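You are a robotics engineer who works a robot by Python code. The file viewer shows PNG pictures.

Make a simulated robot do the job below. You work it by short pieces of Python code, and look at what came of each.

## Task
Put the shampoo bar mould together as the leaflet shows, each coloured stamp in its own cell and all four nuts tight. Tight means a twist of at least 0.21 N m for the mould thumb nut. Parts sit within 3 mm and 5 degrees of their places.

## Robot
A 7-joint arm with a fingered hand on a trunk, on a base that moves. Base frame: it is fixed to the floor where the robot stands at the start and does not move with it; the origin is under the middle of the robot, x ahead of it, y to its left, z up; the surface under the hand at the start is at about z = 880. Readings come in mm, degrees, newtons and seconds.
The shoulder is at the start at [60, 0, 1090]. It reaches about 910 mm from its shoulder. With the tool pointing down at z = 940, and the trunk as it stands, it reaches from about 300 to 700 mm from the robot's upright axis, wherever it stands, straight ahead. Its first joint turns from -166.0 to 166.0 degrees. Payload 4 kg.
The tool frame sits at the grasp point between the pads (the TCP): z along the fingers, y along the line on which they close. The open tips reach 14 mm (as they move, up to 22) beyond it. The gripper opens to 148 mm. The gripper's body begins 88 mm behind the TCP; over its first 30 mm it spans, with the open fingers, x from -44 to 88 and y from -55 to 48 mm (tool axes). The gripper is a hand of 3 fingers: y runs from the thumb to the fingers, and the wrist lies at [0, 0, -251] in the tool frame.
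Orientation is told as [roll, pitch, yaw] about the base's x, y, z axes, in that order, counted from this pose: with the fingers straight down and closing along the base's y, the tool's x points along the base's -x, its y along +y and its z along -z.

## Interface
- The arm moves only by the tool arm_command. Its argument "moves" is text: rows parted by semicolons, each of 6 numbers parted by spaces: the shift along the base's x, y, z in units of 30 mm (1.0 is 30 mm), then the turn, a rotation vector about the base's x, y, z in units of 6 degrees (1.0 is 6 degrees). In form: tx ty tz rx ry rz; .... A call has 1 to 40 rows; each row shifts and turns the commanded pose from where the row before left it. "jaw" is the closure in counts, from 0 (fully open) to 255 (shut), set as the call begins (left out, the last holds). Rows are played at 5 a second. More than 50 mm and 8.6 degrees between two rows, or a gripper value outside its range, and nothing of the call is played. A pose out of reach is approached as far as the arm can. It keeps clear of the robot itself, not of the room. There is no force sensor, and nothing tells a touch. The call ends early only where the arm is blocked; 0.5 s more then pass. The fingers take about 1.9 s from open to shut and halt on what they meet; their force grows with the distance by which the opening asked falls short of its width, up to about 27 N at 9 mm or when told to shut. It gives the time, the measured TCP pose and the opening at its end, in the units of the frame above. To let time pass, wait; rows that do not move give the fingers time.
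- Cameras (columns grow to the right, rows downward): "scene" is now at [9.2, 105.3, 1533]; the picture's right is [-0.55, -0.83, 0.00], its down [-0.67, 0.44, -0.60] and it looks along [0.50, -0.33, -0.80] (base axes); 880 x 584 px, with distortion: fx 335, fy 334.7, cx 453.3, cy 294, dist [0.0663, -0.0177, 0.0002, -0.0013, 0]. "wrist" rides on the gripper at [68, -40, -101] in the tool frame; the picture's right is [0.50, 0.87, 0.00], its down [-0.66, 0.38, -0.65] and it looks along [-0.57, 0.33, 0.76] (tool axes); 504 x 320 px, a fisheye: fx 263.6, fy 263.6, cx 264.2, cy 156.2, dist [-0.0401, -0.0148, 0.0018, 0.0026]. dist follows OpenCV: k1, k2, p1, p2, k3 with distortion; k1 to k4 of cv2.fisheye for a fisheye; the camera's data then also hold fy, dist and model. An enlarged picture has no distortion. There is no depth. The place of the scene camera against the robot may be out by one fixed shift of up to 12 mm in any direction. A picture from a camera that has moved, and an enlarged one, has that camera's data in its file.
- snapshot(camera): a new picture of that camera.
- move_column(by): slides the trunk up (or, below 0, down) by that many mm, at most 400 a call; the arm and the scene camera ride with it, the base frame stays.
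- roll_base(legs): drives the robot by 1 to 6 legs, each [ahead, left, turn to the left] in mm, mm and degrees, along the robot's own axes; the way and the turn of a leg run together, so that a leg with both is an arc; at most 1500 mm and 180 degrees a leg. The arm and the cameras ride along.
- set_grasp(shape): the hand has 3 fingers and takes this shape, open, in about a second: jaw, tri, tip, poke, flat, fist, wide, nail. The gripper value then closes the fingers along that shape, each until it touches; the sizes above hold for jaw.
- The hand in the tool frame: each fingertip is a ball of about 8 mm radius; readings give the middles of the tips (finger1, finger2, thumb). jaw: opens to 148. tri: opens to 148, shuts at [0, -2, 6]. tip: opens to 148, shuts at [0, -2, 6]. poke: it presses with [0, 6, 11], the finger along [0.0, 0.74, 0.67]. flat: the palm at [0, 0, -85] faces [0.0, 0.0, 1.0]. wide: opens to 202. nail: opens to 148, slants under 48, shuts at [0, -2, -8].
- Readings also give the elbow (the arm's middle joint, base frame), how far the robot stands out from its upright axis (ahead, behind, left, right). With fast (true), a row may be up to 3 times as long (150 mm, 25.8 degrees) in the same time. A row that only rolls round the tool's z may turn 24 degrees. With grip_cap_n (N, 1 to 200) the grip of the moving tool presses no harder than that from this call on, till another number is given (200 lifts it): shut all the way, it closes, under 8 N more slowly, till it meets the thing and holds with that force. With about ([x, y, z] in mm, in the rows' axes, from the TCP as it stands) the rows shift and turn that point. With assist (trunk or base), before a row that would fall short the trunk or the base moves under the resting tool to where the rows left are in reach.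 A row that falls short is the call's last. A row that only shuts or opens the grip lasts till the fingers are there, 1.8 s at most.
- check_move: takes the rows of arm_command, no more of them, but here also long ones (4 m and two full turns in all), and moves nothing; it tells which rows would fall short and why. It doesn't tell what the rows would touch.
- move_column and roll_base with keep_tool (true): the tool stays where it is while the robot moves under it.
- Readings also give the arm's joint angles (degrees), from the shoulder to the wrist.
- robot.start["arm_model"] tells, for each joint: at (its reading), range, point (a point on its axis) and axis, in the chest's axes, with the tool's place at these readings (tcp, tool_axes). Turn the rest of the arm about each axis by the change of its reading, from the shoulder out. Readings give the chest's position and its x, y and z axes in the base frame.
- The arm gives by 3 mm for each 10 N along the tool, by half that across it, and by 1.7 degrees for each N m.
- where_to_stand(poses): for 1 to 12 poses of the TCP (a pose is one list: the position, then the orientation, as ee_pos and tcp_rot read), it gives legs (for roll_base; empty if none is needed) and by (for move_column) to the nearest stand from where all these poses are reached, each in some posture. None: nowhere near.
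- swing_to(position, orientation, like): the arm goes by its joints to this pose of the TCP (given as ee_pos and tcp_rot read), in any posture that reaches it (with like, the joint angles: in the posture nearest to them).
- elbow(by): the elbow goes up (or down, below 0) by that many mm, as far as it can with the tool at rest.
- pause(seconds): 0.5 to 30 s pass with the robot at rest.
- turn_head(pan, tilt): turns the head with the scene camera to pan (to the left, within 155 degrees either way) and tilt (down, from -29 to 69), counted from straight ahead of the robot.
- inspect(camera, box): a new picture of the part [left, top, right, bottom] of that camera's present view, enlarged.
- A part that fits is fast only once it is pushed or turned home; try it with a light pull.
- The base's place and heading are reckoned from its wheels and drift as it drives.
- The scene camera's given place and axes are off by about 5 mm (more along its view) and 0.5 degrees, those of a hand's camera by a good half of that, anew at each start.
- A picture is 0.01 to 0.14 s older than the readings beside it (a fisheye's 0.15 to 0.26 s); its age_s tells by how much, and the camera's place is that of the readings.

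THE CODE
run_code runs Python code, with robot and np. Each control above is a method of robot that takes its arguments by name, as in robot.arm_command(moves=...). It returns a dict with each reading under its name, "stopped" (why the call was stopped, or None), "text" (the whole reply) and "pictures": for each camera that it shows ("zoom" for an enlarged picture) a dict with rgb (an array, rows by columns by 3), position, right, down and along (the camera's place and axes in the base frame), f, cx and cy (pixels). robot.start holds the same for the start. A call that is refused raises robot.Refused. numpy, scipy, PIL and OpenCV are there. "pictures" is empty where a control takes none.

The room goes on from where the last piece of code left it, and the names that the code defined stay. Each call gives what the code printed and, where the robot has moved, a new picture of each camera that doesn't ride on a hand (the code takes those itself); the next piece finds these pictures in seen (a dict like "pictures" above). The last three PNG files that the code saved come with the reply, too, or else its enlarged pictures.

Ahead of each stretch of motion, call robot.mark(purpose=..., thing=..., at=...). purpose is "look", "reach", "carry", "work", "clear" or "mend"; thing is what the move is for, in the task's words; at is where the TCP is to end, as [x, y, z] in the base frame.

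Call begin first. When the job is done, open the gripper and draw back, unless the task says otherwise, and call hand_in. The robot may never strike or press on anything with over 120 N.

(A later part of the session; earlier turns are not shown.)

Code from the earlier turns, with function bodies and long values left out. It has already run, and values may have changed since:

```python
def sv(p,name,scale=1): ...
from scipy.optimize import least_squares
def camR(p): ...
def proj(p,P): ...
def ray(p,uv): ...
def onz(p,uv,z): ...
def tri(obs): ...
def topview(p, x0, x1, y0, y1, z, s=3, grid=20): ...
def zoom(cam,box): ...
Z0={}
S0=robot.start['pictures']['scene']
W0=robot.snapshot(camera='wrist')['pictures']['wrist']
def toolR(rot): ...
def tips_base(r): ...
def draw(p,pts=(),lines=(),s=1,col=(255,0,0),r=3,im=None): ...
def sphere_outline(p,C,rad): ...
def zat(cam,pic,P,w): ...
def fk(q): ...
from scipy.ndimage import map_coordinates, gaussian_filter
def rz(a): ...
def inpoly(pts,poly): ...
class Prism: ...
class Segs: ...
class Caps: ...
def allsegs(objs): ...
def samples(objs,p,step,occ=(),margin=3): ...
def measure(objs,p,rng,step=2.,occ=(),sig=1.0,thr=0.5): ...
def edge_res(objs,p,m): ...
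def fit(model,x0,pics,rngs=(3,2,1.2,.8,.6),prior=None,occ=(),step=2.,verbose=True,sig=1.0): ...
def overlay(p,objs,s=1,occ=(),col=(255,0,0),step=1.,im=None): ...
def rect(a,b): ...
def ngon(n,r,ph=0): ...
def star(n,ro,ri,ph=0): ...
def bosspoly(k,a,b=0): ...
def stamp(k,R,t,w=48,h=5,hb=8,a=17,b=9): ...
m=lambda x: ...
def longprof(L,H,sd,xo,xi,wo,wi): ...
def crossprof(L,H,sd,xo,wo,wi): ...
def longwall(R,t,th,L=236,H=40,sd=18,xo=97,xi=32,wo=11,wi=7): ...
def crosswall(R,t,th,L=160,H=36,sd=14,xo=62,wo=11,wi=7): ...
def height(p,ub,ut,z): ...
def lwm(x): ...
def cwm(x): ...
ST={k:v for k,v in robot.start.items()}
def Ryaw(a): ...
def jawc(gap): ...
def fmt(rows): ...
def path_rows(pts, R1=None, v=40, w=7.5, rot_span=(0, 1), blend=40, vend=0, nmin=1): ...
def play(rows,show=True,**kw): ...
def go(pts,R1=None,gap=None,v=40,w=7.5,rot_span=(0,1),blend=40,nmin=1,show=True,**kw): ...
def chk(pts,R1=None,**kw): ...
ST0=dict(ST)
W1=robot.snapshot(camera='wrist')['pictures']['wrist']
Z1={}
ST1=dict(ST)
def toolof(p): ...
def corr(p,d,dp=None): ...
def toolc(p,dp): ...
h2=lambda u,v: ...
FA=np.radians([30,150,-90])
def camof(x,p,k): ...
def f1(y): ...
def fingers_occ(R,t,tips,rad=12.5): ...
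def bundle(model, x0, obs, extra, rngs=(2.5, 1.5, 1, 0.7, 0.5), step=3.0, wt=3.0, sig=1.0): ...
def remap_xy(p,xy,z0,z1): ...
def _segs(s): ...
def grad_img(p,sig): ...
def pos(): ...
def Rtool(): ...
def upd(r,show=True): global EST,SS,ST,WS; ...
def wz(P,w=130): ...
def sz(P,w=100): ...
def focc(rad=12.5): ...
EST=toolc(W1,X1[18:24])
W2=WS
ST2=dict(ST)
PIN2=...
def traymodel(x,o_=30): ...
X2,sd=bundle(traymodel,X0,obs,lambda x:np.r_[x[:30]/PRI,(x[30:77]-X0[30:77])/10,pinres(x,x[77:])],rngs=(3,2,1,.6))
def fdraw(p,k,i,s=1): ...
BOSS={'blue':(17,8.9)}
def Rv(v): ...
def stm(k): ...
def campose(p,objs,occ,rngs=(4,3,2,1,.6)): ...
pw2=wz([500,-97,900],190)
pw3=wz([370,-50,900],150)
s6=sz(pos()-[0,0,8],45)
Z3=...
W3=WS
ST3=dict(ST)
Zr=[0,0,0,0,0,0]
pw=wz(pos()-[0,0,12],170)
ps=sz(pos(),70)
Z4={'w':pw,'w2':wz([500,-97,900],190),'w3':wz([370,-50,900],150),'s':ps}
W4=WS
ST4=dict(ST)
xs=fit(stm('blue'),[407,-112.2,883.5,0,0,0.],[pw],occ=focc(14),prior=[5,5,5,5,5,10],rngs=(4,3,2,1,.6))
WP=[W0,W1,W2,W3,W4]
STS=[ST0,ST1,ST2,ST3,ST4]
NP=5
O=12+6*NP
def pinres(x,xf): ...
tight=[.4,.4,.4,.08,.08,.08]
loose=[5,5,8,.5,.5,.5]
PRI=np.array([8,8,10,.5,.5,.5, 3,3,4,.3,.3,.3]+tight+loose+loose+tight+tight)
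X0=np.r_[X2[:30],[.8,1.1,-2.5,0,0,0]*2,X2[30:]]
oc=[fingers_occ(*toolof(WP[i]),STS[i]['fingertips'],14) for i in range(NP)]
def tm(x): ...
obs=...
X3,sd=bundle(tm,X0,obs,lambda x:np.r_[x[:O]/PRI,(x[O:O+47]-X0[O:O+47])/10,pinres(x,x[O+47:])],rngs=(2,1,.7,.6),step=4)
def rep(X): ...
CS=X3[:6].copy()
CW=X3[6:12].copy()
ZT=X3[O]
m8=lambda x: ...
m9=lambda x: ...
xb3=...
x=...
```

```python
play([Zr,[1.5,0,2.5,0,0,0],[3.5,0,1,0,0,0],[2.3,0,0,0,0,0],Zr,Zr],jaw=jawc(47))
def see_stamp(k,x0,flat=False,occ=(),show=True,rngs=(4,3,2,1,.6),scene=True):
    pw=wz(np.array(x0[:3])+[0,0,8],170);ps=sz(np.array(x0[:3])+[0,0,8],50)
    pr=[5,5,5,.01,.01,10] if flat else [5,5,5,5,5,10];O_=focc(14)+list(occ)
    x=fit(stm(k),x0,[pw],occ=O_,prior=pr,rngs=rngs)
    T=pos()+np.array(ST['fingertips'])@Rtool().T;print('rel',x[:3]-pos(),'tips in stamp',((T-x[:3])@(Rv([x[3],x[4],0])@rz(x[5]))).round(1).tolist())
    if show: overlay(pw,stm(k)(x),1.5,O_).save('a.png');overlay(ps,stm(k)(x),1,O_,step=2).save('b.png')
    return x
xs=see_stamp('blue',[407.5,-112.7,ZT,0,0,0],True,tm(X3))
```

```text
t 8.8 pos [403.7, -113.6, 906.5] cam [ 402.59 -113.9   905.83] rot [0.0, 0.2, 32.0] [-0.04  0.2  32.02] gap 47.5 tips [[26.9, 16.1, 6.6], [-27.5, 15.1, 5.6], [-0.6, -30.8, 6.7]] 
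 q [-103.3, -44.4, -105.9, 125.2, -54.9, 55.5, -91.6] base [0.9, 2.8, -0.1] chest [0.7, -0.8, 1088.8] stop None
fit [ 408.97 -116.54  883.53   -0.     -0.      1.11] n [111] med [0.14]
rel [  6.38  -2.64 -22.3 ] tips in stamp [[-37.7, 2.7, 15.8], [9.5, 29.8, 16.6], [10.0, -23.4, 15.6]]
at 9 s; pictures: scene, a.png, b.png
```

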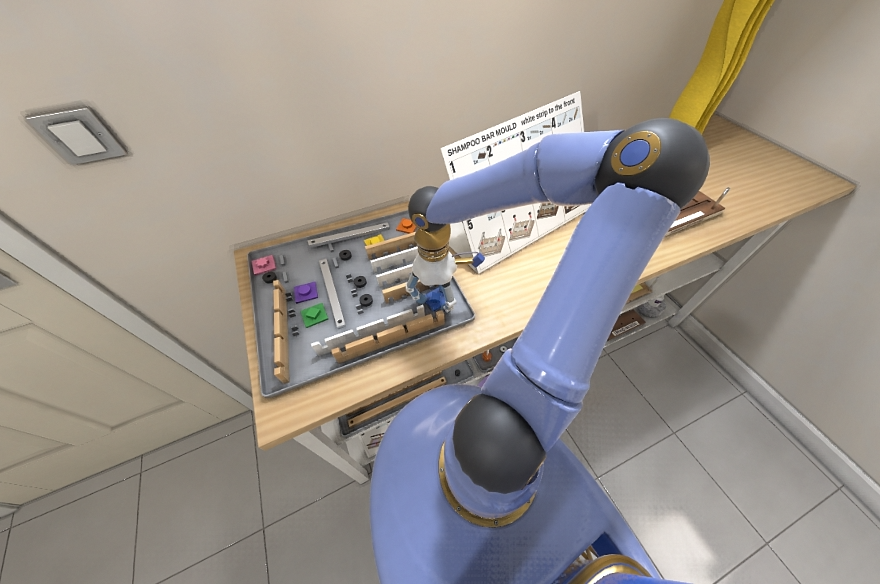

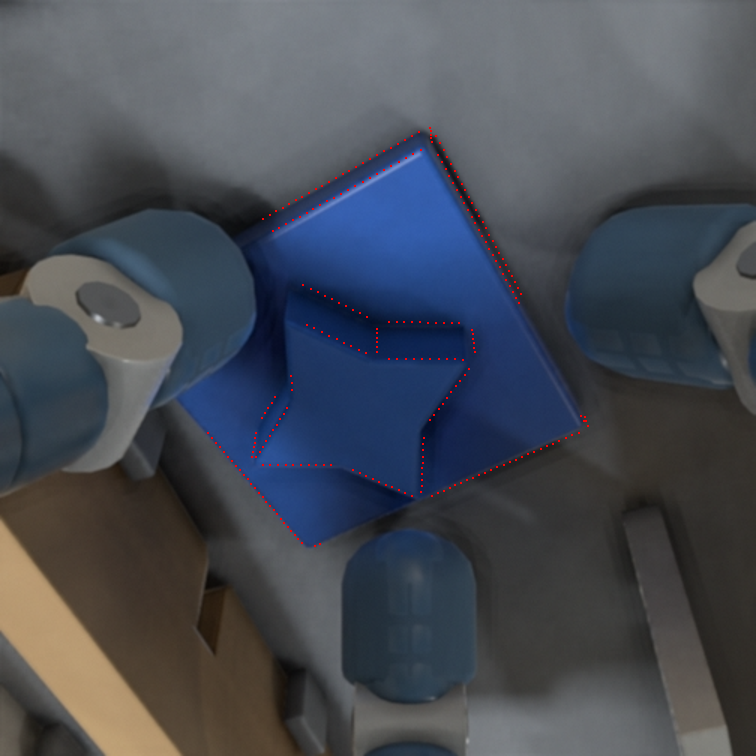

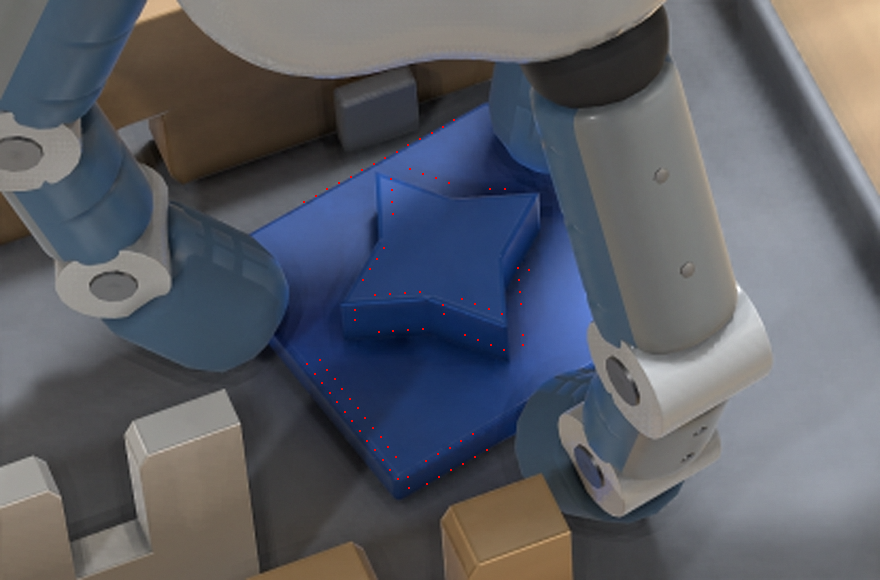

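```python
robot.mark(purpose='reach',thing='blue stamp',at=[406,-115,906])
play([[2.8,-1.6,-0.3,0,0,0]]+[Zr]*6,jaw=255,grip_cap_n=6)
xs=see_stamp('blue',[409.5,-115.5,ZT,0,0,1],False,tm(X3),rngs=(4,3,2,1,.6))
```

```text
t 10.4 pos [406.0, -115.2, 906.0] cam [ 406.22 -114.34  906.15] rot [0.0, 0.3, 31.9] [-0.03  0.11 32.1 ] gap 23.7 tips [[15.6, 8.9, 6.3], [-18.9, 9.7, 6.6], [0.1, -17.8, 6.1]] 
 q [-103.5, -44.7, -106.2, 124.6, -55.0, 55.8, -91.9] base [0.9, 2.8, -0.1] chest [0.6, -0.8, 1088.8] stop None
fit [ 407.34 -117.28  888.2     0.35    3.42   -0.82] n [72] med [0.06]
rel [  1.13  -2.93 -17.94] tips in stamp [[-19.8, 2.0, 10.5], [8.7, 21.4, 11.7], [7.7, -12.0, 12.4]]
at 10 s; pictures: scene, a.png, b.png
```

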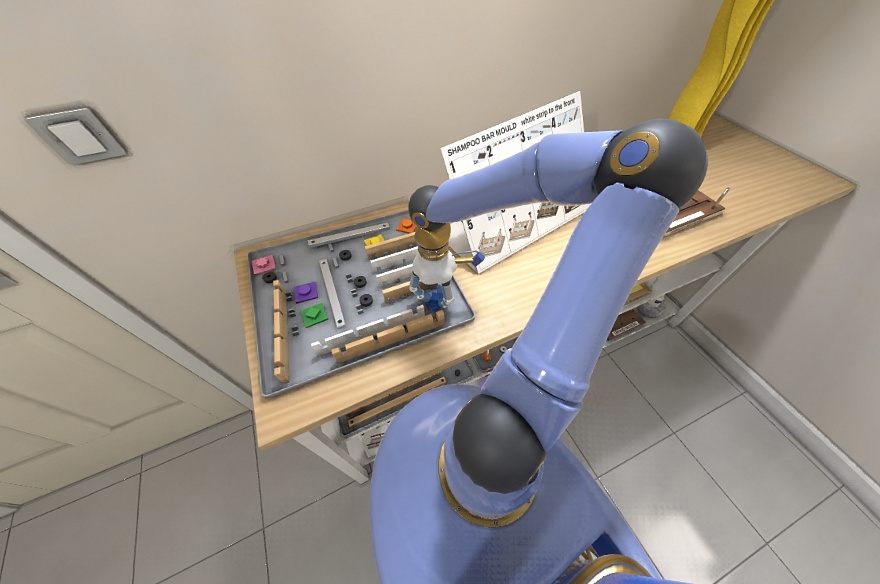

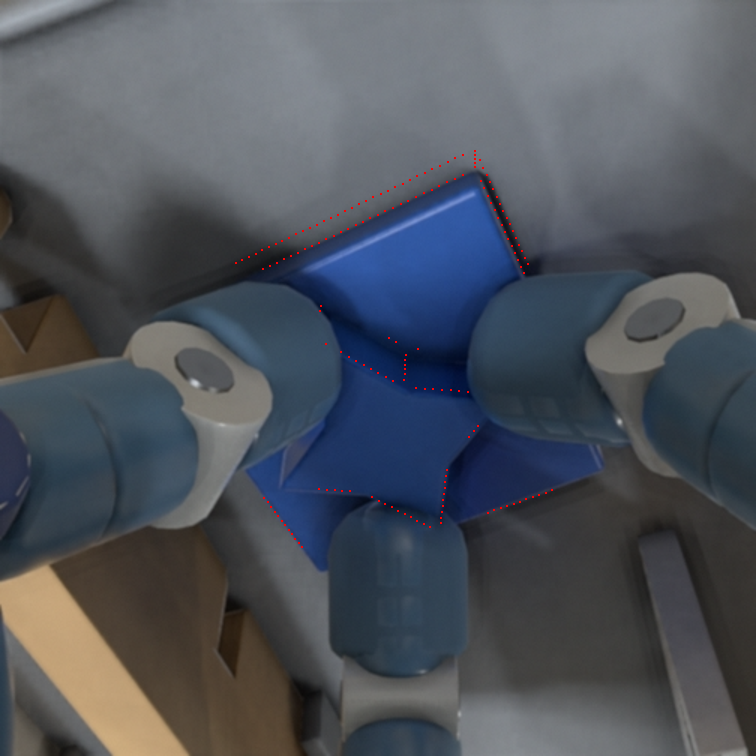

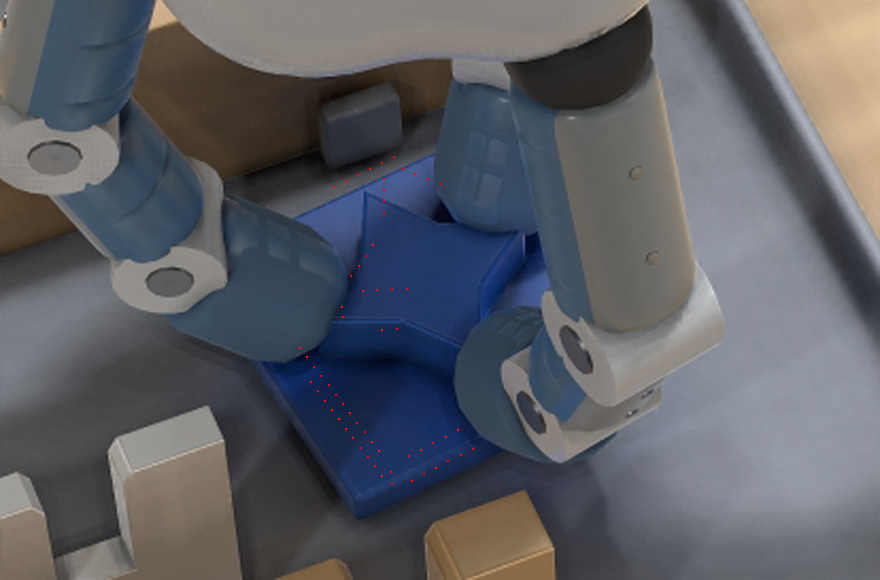

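```python
def grad_img(p,sig):
    p=p.get('raw',p);mode=GM[0];key=(mode,sig)
    if key not in p:
        im=p['rgb'].astype(np.float32)
        im=np.stack([gaussian_filter(im[...,c],sig) for c in range(3)])
        if mode=='c':   # colour counts more than brightness
            L=im.mean(0);im=.55*L+(im-L)/(L+40)*260
        p[key]=im
    return p[key]
GM=['c']
def jfit(model,x0,pws,pss,prior,occ=(),rngs=(3,2,1,.6,.5),step=2.,wt=3.,verbose=True,nz=(.45,.45,.45,.08,.08,.08)):
    # model in the scene camera's frame; the hand camera's pose gets its own small correction
    n=len(x0);x0=np.r_[x0,np.zeros(6)];pr=np.r_[prior,nz]
    obs=[((lambda x,q=q:corr(q,CW,x[n:])),occ) for q in pws]+[((lambda x,q=q:q),occ) for q in pss]
    x,sd=bundle(lambda x:model(x[:n]),x0,obs,lambda x:(x-x0)/pr,rngs=rngs,step=step,wt=wt)
    if verbose: print('x',x[:n],'sd',sd[:n],'hand',x[n:])
    return x[:n],x[n:]
def see_stamp(k,x0,flat=False,occ=(),show=True,rngs=(3,2,1,.6,.5)):
    global EST
    pw=wz(np.array(x0[:3])+[0,0,8],170);ps=sz(np.array(x0[:3])+[0,0,8],50)
    pr=[5,5,1,.01,.01,10] if flat else [5,5,3,2,2,10];O_=focc(13.5)+list(occ)
    x,dp=jfit(stm(k),x0,[pw],[ps],pr,O_,rngs,step=1.2);EST=toolc(WS,dp)
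    T=pos()+np.array(ST['fingertips'])@Rtool().T;print('rel',x[:3]-pos(),'tips in stamp',((T-x[:3])@(Rv([x[3],x[4],0])@rz(x[5]))).round(1).tolist())
    if show: overlay(corr(pw,CW,dp),stm(k)(x),1.5,O_).save('a.png');overlay(ps,stm(k)(x),1,O_,step=1).save('b.png')
    return x
xs=see_stamp('blue',[407,-114,ZT,0,0,0],False,tm(X3))
```

```text
[(113, 0.07), (122, 0.15)]
x [ 408.66 -113.1   882.97   -0.18   -1.8    -3.17] sd [0.29 0.15 0.43 0.41 0.49 0.2 ] hand [-0.09 -0.02 -0.08  0.    0.01  0.01]
rel [  2.54   1.26 -23.09] tips in stamp [[-19.8, -3.2, 17.4], [7.9, 17.4, 16.2], [8.3, -16.0, 16.7]]
at 10 s; pictures: a.png, b.png
```

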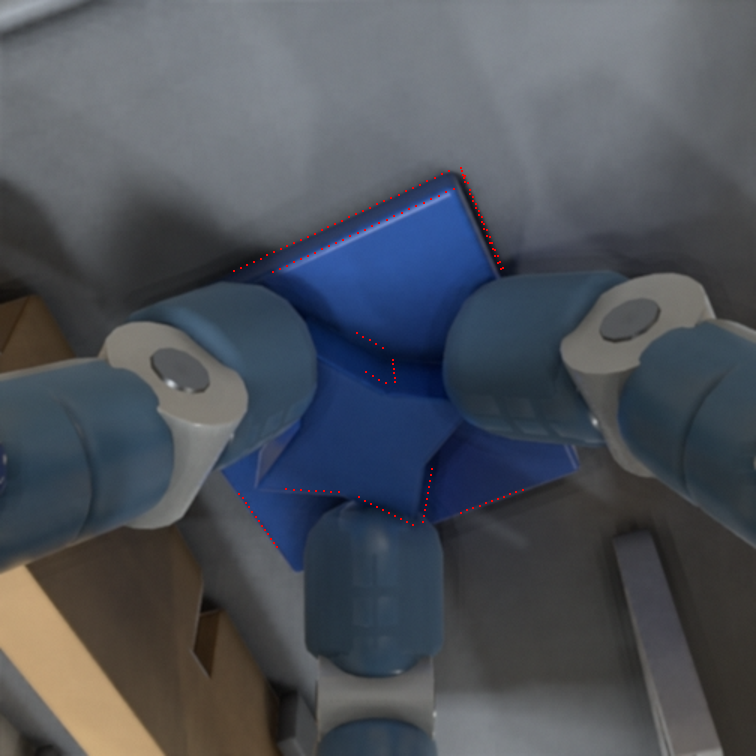

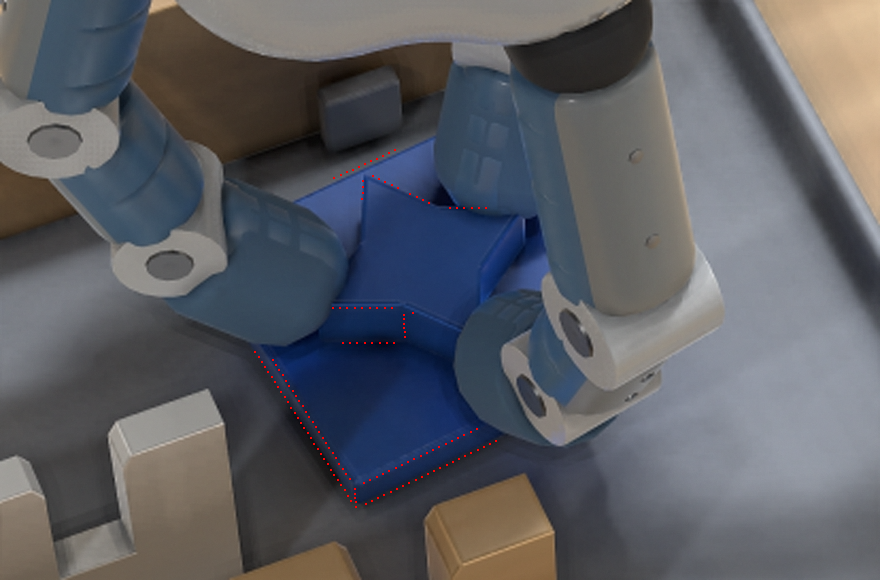

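```python
robot.mark(purpose='carry',thing='blue stamp',at=[406,-115,985])
rel=xs[:3]-pos()
play([[0,0,d,0,0,0] for d in (2,4,8,12,16,16,13,8)]+[Zr,Zr],grip_cap_n=8)
xs=see_stamp('blue',np.r_[pos()+rel,0,0,-3],False)
```

```text
t 12.6 pos [408.0, -112.8, 986.2] cam [ 407.83 -113.55  985.31] rot [-0.3, 0.1, 32.0] [-0.15  0.07 31.98] gap 22.5 tips [[11.8, 2.7, 3.2], [-16.2, 7.2, 4.1], [1.3, -12.2, 1.6]] 
 q [-95.6, -39.8, -93.3, 119.9, -44.8, 65.5, -98.3] base [0.9, 2.8, -0.1] chest [0.6, -0.7, 1088.8] stop None
[(61, 0.05), (92, 0.08)]
x [ 409.86 -110.69  961.51    3.17    4.59   -4.72] sd [0.34 0.19 0.49 0.5  0.69 0.29] hand [ 0.67  0.36  0.34  0.   -0.01 -0.  ]
rel [  1.36   2.5  -24.14] tips in stamp [[-14.0, -6.5, 20.2], [5.8, 13.8, 19.9], [3.1, -12.0, 23.5]]
at 13 s; pictures: scene, a.png, b.png
```

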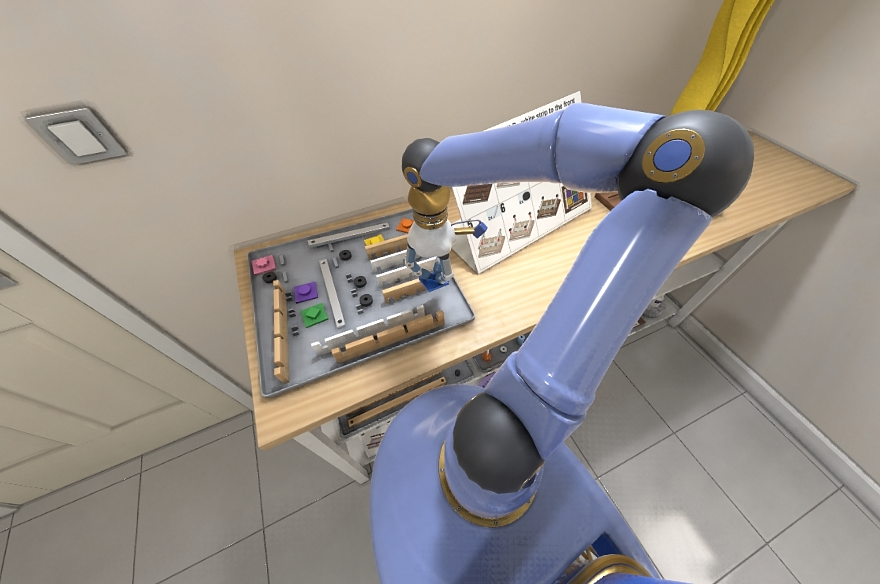

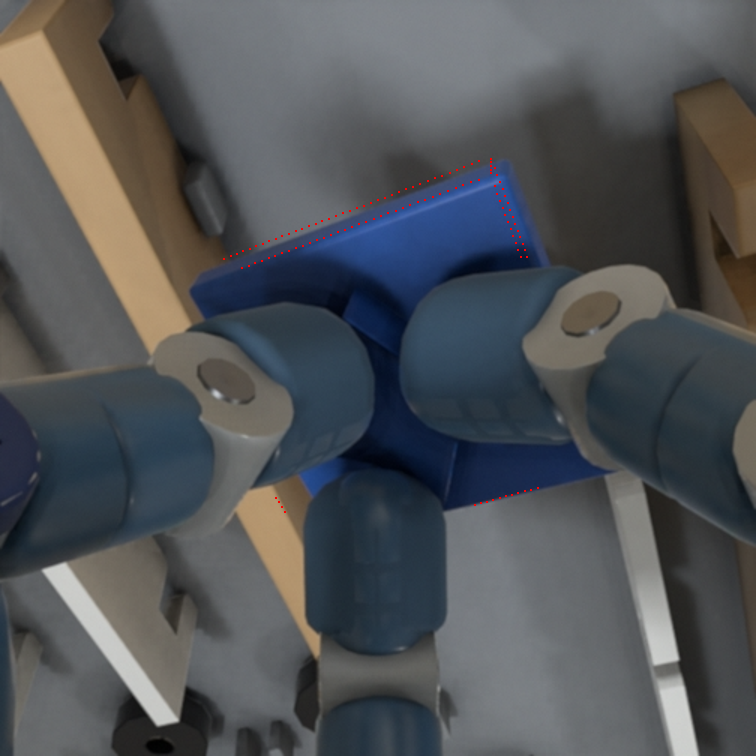

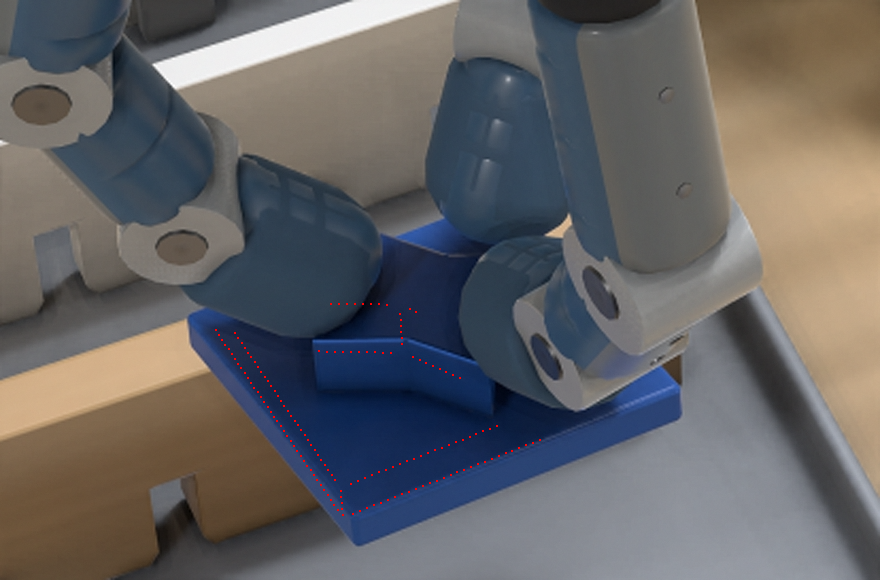

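```python
ps=sz(pos()+[0,0,-15],50);pw=wz(pos()+[0,0,-18],170)
# point fit from the plate's corners in the scene picture and the hand picture
h15=lambda u,v:((u+.5)/1.5-.5,(v+.5)/1.5-.5)
ps=sz(np.r_[toolof(WS)[1]+rel]+[0,0,8],50);pw=wz(np.r_[toolof(WS)[1]+rel]+[0,0,8],170)
a=24.2
O5=[(ps,[a,a,5.7],(190,313)),(ps,[-a,a,5.7],(352,516)),(ps,[-a,a,0],(358,546)),(ps,[-a,-a,5.7],(680,391)),(ps,[-a,-a,0],(681,420)),(ps,[0,17.2,14.7],(313,340)),(ps,[0,17.2,5.7],(318,388)),(pw,[-a,-a,0],h15(508,158)),(pw,[a,-a,0],h15(200,272))]
def f5(x): R=Rv([x[3],x[4],0])@rz(x[5]);return np.concatenate([proj(p,x[:3]+R@np.array(X))[0]-uv for p,X,uv in O5])
s5=least_squares(f5,np.r_[pos()+rel,0,0,0]);print(s5.x,s5.fun)
xs=see_stamp('blue',s5.x,False,rngs=(1.5,1,.6,.5))
sv(sz(pos()+[0,0,5],55),'c.png')
```

```text
[ 405.57 -108.91  957.73    5.82    9.62   -2.77] [-3.65 -3.69  1.93 -1.06 -1.42  1.86  0.06 -3.76 -0.09  0.02 -1.66 -0.62 -2.2   3.82  3.05 -6.99  1.21 -3.44]
[(111, 0.13), (178, 0.06)]
x [ 405.65 -108.83  957.79    5.32   10.08   -3.01] sd [0.34 0.17 0.46 0.3  0.38 0.16] hand [-0.55 -0.48 -0.19 -0.    0.01  0.  ]
rel [ -1.63   5.2  -27.34] tips in stamp [[-13.6, -7.7, 22.8], [6.8, 12.0, 23.9], [3.0, -13.6, 28.0]]
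at 17 s; pictures: a.png, b.png, c.png
```

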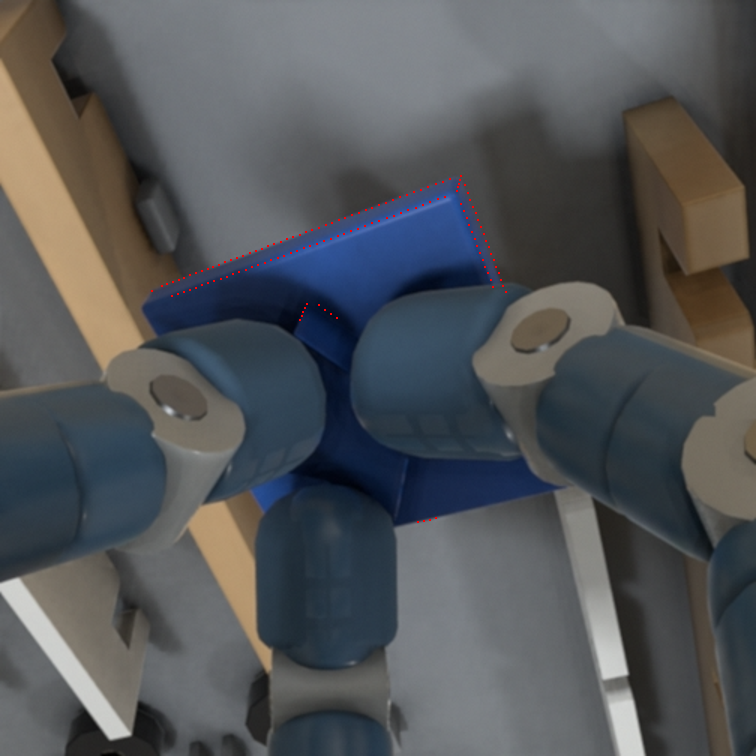

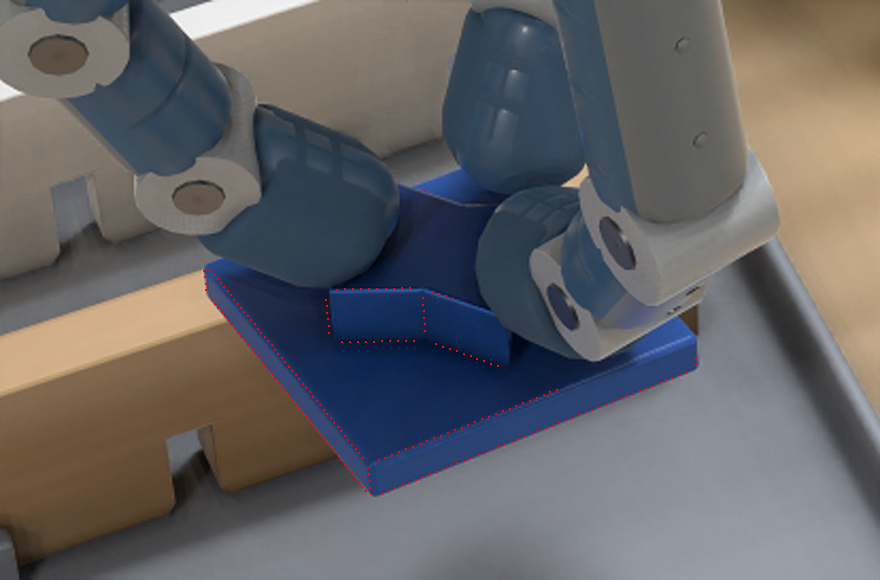

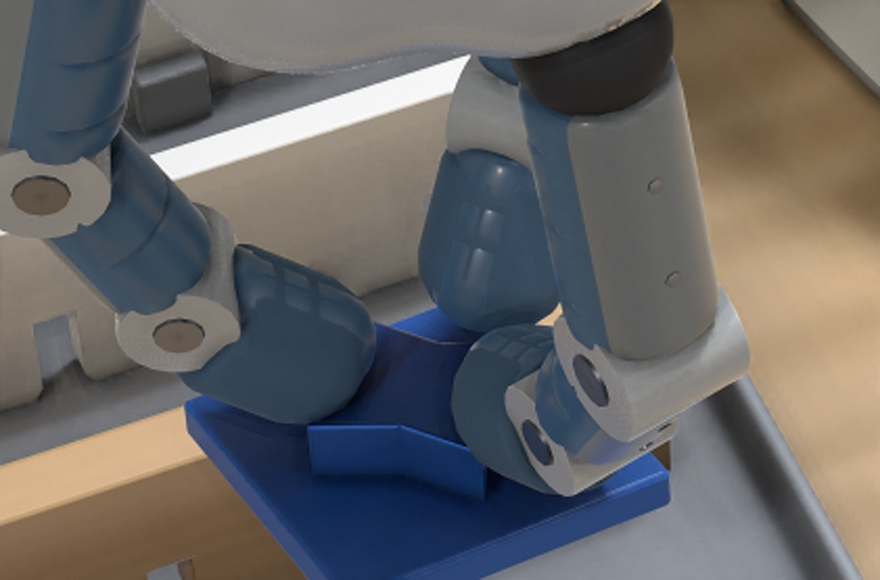

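```python
print(robot.check_move(moves='0 0 0 0 0 0')['text'])
WSn=robot.snapshot(camera='wrist')['pictures']['wrist'];print(toolof(WSn)[1],toolof(WS)[1])
def joint_from_pin(c,uv,f_,hw):
    R,t=Rtool(),pos();e=np.array([np.cos(FA[f_]),np.sin(FA[f_]),0]);l=R@np.array([-e[1],e[0],0]);l*=np.sign(l@(c['position']-t))
    d=ray(c,uv)[0];s=((t+l*hw-c['position'])@l)/(d@l);X=R.T@(c['position']+d*s-l*hw-t);return np.array([X@e,X[2]])
pc=sz(pos()+[0,0,5],55)
print('f2',joint_from_pin(pc,(41,195),1,8.9),joint_from_pin(pc,(178,335),1,8))
print('f1',joint_from_pin(pc,(591,378),0,8.9),joint_from_pin(pc,(537,441),0,8))
pw=wz(np.r_[s5.x[:3]]+[0,0,8],170)
print('f1 w',joint_from_pin(pw,h15(540,329),0,8),'thumb w',joint_from_pin(pw,h15(179,396),2,8))
xs=see_stamp('blue',xs,False,rngs=(1,.6,.5))
```

```text
every row is in reach
fingertips at the last pose, as now bent (base frame): [[396.0, -119.0, 982.0], [417.0, -101.0, 981.0], [414.0, -125.0, 983.0]]
[ 407.94 -113.51  985.25] [ 407.83 -113.55  985.31]
f2 [ 48.7  -39.31] [34.28 -9.16]
f1 [ 49.71 -42.21] [ 35.05 -14.41]
f1 w [29.24 -3.88] thumb w [ 25.45 -13.82]
[(99, 0.12), (179, 0.06)]
x [ 405.98 -108.8   957.51    6.08    9.63   -2.53] sd [0.32 0.15 0.43 0.3  0.41 0.18] hand [-0.25 -0.37 -0.07 -0.01  0.    0.01]
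rel [ -1.6    5.12 -27.73] tips in stamp [[-13.6, -7.1, 23.4], [7.0, 12.4, 24.0], [2.9, -13.1, 28.5]]
at 20 s; pictures: scene, a.png, b.png
```

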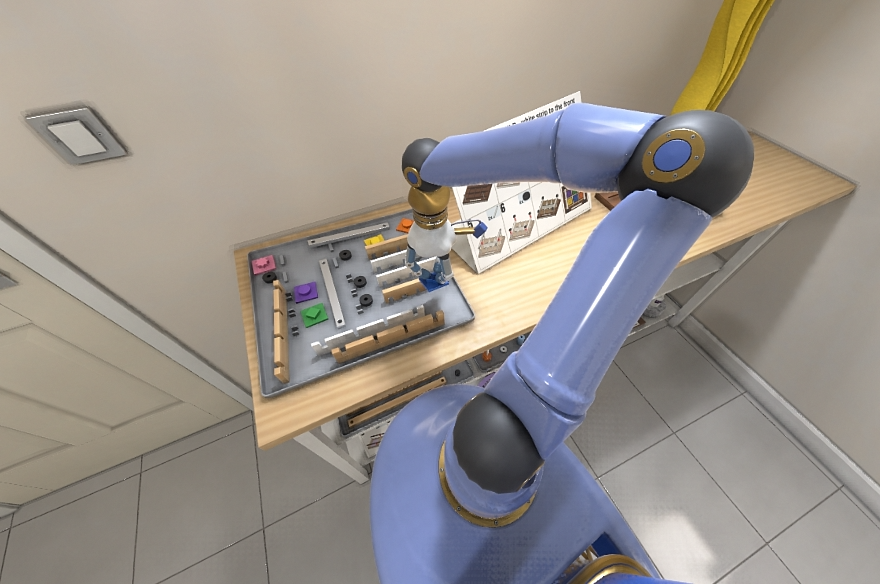

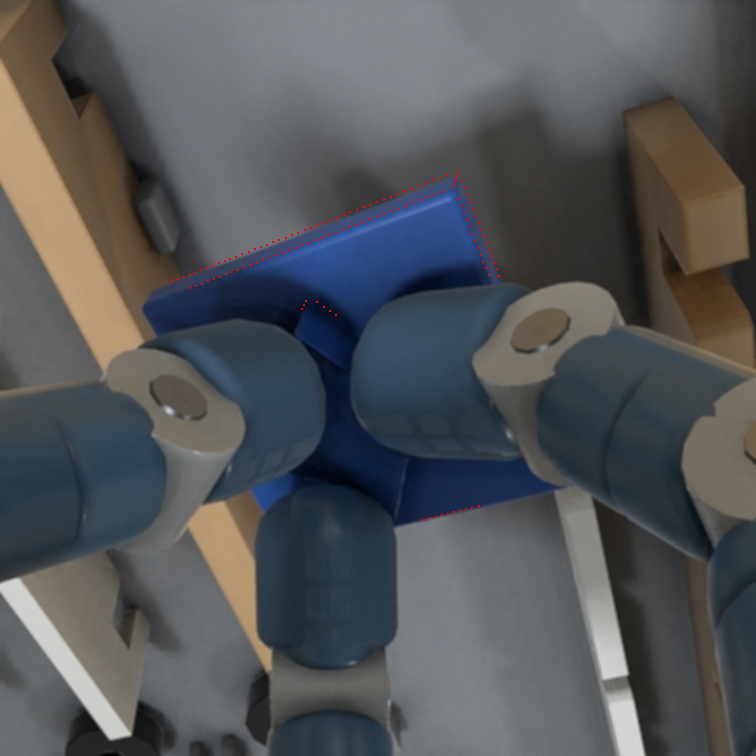

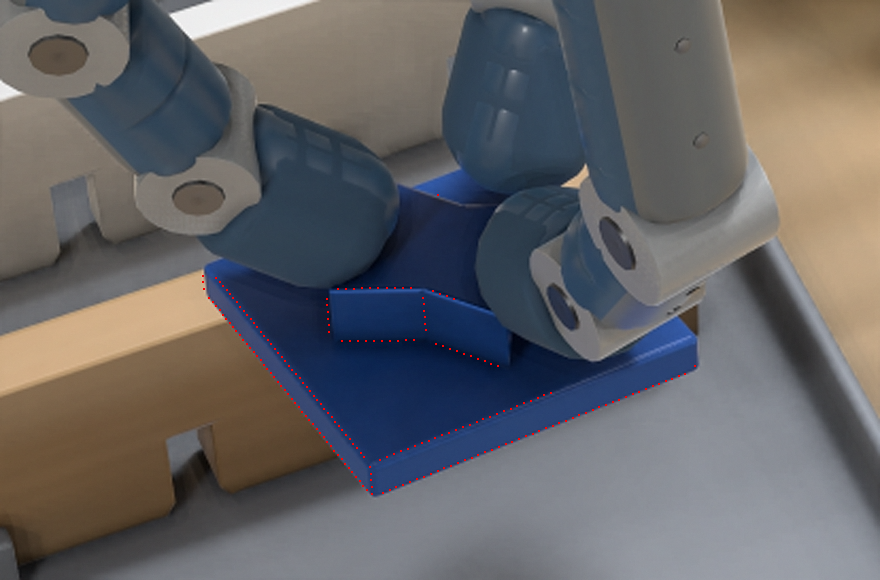

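```python
pb=corr(Z0['base'],CS)
print(height(pb,[78,273],[88,237],879.5),height(pb,[385,535],[394,512],879.5))
for z in (895,):
    print('plate',onz(pb,[[88,237],[394,512],[472,107]],z))
    print('studs',onz(pb,[[157,235],[433,466],[446,135]],z))
    print('grooves',onz(pb,[[154,271],[160,277],[247,352],[255,360],[345,432],[356,446]],z))
    print('pockets',onz(pb,[[219,272],[295,245],[365,303],[285,329],[316,237],[390,211],[463,265],[412,204],[481,179],[310,347],[387,319],[464,378],[383,409],[411,312],[485,283],[507,275],[577,248]],z))
print(height(pb,[157,235],[203,121],895),height(pb,[433,466],[502,353],895))
topview(pb,230,520,-1000,-660,895,3.2).save('a.png')
lf=corr(Z0['leaf'],CS);print('leaflet',onz(lf,[[302,560],[638,370],[171,433]],879.5))
print('edge',onz(corr(S0,CS),[[258,447],[735,243],[857,187]],879.5))
```

```text
(array([ 466.62, -708.11,  879.5 ]), np.float64(21.300000000004843), np.float64(4.252140580067011)) (array([ 256.44, -682.26,  879.5 ]), np.float64(13.000000000002956), np.float64(4.864277752952332))
plate [[ 472.95 -714.97  895.  ]
 [ 257.56 -679.04  895.  ]
 [ 435.25 -975.85  895.  ]]
studs [[ 454.4  -745.68  895.  ]
 [ 266.89 -719.11  895.  ]
 [ 426.8  -942.21  895.  ]]
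grooves [[ 435.37 -721.85  895.  ]
 [ 430.45 -720.67  895.  ]
 [ 367.92 -711.39  895.  ]
 [ 361.84 -709.93  895.  ]
 [ 304.42 -704.2   895.  ]
 [ 295.35 -700.61  895.  ]]
pockets [[ 416.62 -748.5   895.  ]
 [ 409.65 -797.96  895.  ]
 [ 360.01 -789.66  895.  ]
 [ 368.99 -740.59  895.  ]
 [ 407.98 -812.21  895.  ]
 [ 400.82 -861.77  895.  ]
 [ 351.81 -855.55  895.  ]
 [ 398.26 -876.22  895.  ]
 [ 391.78 -924.45  895.  ]
 [ 353.34 -739.87  895.  ]
 [ 346.05 -788.55  895.  ]
 [ 297.42 -782.95  895.  ]
 [ 304.81 -732.29  895.  ]
 [ 342.9  -802.86  895.  ]
 [ 336.68 -852.57  895.  ]
 [ 334.5  -867.19  895.  ]
 [ 328.19 -915.52  895.  ]]
(array([ 454.4 , -745.68,  895.  ]), np.float64(65.70000000001494), np.float64(3.4364431322164335)) (array([ 266.89, -719.11,  895.  ]), np.float64(65.40000000001487), np.float64(3.239559338768822))
leaflet [[ 420.85 -247.09  879.5 ]
 [ 433.8  -658.12  879.5 ]
 [ 609.86 -236.45  879.5 ]]
edge [[  314.28   313.43   879.5 ]
 [  133.73  -860.2    879.5 ]
 [   71.92 -1357.11   879.5 ]]
at 20 s; pictures: a.png
```

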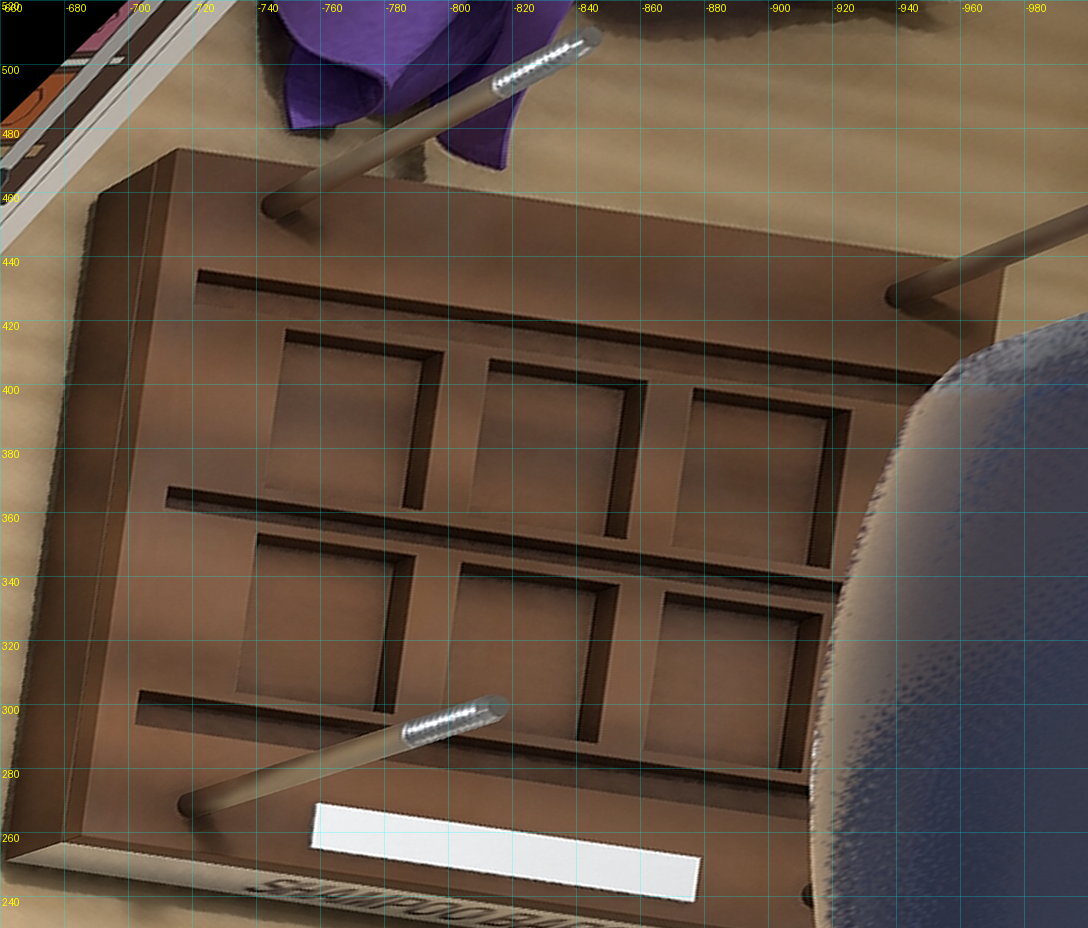

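```python
Rh=Rtool().T@Rv([xs[3],xs[4],0])@rz(xs[5]);th=Rtool().T@(xs[:3]-pos())   # stamp in the tool frame
robot.mark(purpose='carry',thing='blue stamp',at=[320,-790,1012])
go(pos()+[8,0,28],v=7,show=False)
r=robot.roll_base(legs=[[0,0,-8.3],[0,-620,0]]);upd(r);print(r['text'])
sv(WS,'a.png',2)
sv(sz([347,-830,900],170),'b.png')
sv(zoom('scene',[200,100,440,330]),'c.png')
```

```text
t 27.3 pos [302.4, -793.9, 1012.5] cam [ 302.86 -793.38 1013.6 ] rot [-0.1, 0.1, 23.4] [-0.17 -0.01 23.36] gap 22.5 tips [[11.8, 2.7, 3.2], [-16.2, 7.2, 4.1], [1.3, -12.2, 1.6]] 
 q [-95.1, -38.9, -90.6, 116.1, -42.3, 69.6, -100.2] base [-89.4, -620.8, -8.5] chest [-91.4, -619.5, 1088.9] stop None
t: 27.3
ee_pos: [302.4, -793.9, 1012.5]
tcp_rot: [-0.1, 0.1, 23.4]
finger_gap: 22.5
shape: jaw
fingertips: [[11.8, 2.7, 3.2], [-16.2, 7.2, 4.1], [1.3, -12.2, 1.6]]
joint angles: [-95.1, -38.9, -90.6, 116.1, -42.3, 69.6, -100.2]
elbow: [-5.8, -839.6, 1350.2]
trunk travel left (down, up): [-525.0, 65.0]
robot x, y, heading: [-89.4, -620.8, -8.5]
stands out: [464.0, 299.0, 308.0, 293.0]
chest position: [-91.4, -619.5, 1088.9]
chest axes: [[0.9888, -0.1493, 0.0], [0.1493, 0.9888, 0.0006], [0.0, -0.0006, 1.0]]
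head pan, tilt: [-33.4, 53.4]
at 29 s; pictures: scene, a.png, b.png, c.png
```

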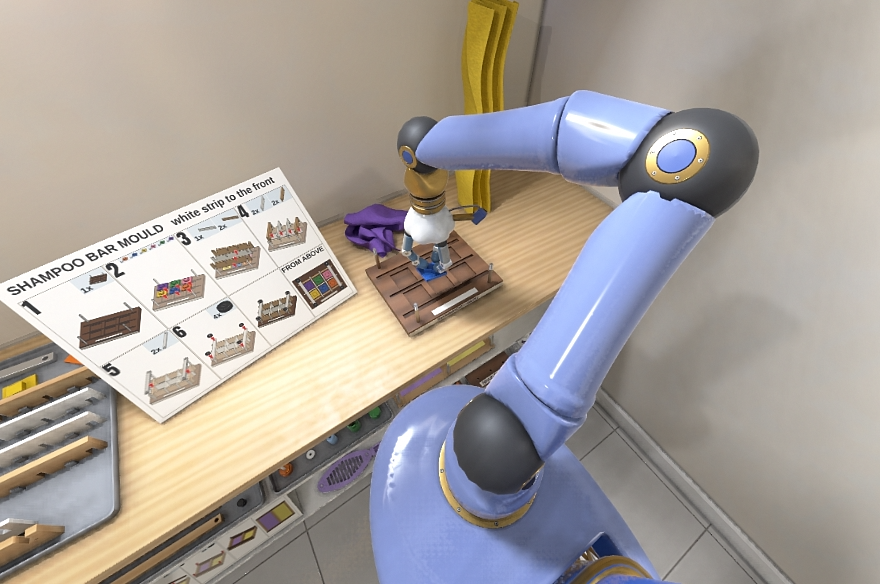

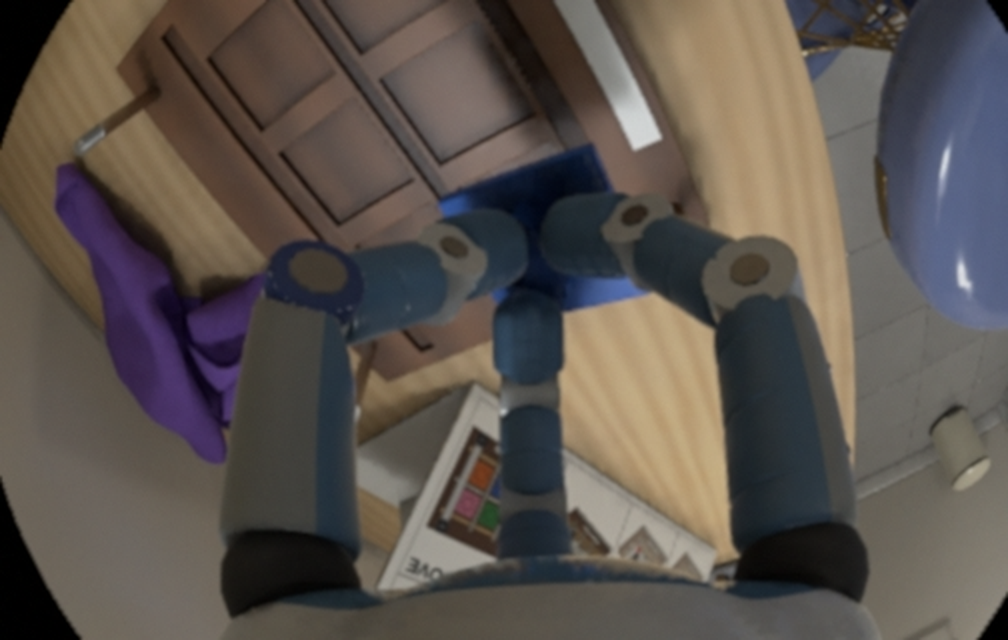

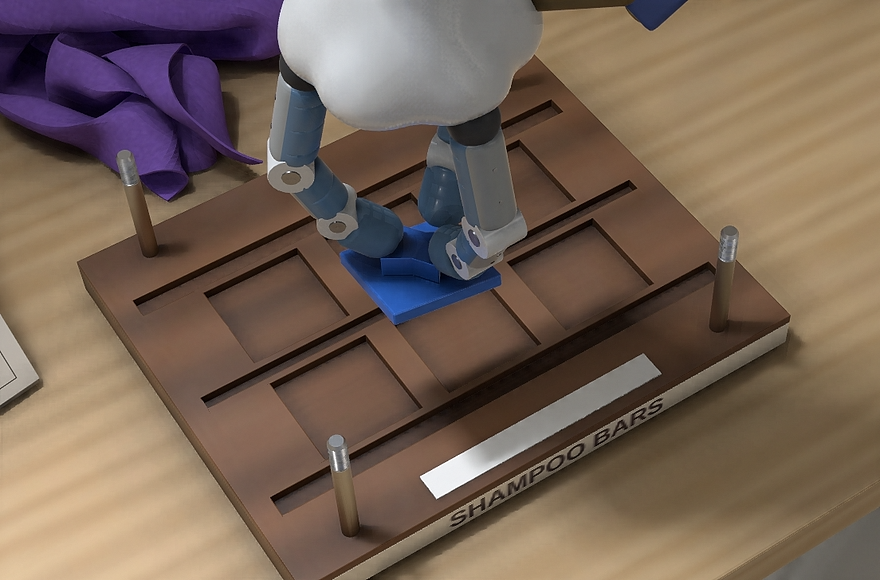

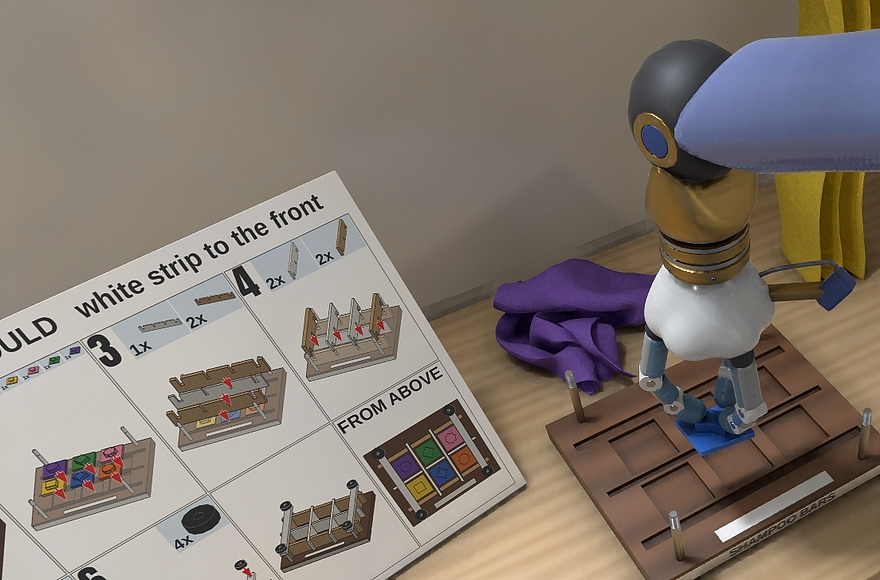

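```python
upd({},False)
sv(zoom('scene',[140,205,320,324]),'c.png');sv(zoom('scene',[250,255,360,330]),'b.png')
def loop(poly,z,R,t):
    a=np.c_[poly,np.full(len(poly),z)]@R.T+t;return np.stack([a,np.roll(a,-1,0)],1)
class Hole:
    # rectangular recess: rim edges, plus floor edges and corners where seen
    def __init__(s,cx,cy,a,b,d,R,t): s.c=np.array([cx,cy]);s.a=a;s.b=b;s.d=d;s.R=R;s.t=np.array(t)
    def segs(s):
        P=rect(s.a,s.b)+s.c;return np.concatenate([loop(P,0,s.R,s.t),loop(P,-s.d,s.R,s.t)])
    def hides(s,X,C):
        Xl=(X-s.t)@s.R;Cl=(C-s.t)@s.R;ins=(abs(Xl[:,0]-s.c[0])<s.a/2+.1)&(abs(Xl[:,1]-s.c[1])<s.b/2+.1)&(Xl[:,2]<-.2)
        Q=Xl+(Cl-Xl)*(-Xl[:,2]/(Cl[2]-Xl[:,2]))[:,None]
        return ins&((abs(Q[:,0]-s.c[0])>s.a/2-.3)|(abs(Q[:,1]-s.c[1])>s.b/2-.3))
# mould frame: x to the back, y to the left, z=0 on top of the plate
MD=dict(pw=49.5,px=32,py=64,pd=5,gl=237,gx=66,gw=11,gi=7,gd=5,A=218,B=264,sx=94,sy=98,sh=66,wx=-104,wa=14,wb=121)
def mould(R,t,D=None,pockets=range(6),grooves=range(3)):
    D=D or MD;t=np.array(t,float);o=[]
    for i,(a,b) in enumerate([(a,b) for a in (1,-1) for b in (1,0,-1)]):
        if i in pockets:o.append(Hole(a*D['px'],b*D['py'],D['pw'],D['pw'],D['pd'],R,t))
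    for i,(a,w) in enumerate(((D['gx'],D['gw']),(0,D['gi']),(-D['gx'],D['gw']))):
        if i in grooves:o.append(Hole(a,0,w,D['gl'],D['gd'],R,t))
    o.append(Segs(loop(rect(D['A'],D['B']),0,R,t)));o.append(Segs(loop(rect(D['wa'],D['wb'])+[D['wx'],0],0.3,R,t)))
    for a in (1,-1):
        for b in (1,-1): o.append(Caps(t+R@[a*D['sx'],b*D['sy'],2],t+R@[a*D['sx'],b*D['sy'],D['sh']-3],5))
    return o
pm=sz([347,-830,900],170)
print(onz(pm,[[78,262],[790,318],[533,56]],896));print(onz(pm,[[149,254],[720,328],[350,532]],896));print(onz(pm,[[420,477],[644,353],[661,374],[436,498]],896))
print(height(pm,[720,328],[730,231],896),height(pm,[350,532],[336,440],896),height(pm,[786,344],[790,318],879.5))
```

```text
[[ 477.46 -715.96  896.  ]
 [ 225.27 -942.66  896.  ]
 [ 436.53 -972.32  896.  ]]
[[ 458.79 -743.99  896.  ]
 [ 243.04 -914.27  896.  ]
 [ 271.68 -717.95  896.  ]]
[[ 273.15 -758.08  896.  ]
 [ 256.28 -877.96  896.  ]
 [ 242.46 -875.28  896.  ]
 [ 260.16 -756.23  896.  ]]
(array([ 243.04, -914.27,  896.  ]), np.float64(67.40000000001532), np.float64(3.127028041928179)) (array([ 271.68, -717.95,  896.  ]), np.float64(68.90000000001567), np.float64(1.2851619628726976)) (array([ 223.52, -940.82,  879.5 ]), np.float64(19.600000000004457), np.float64(0.8546820731542136))
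at 32 s; pictures: c.png, b.png
```

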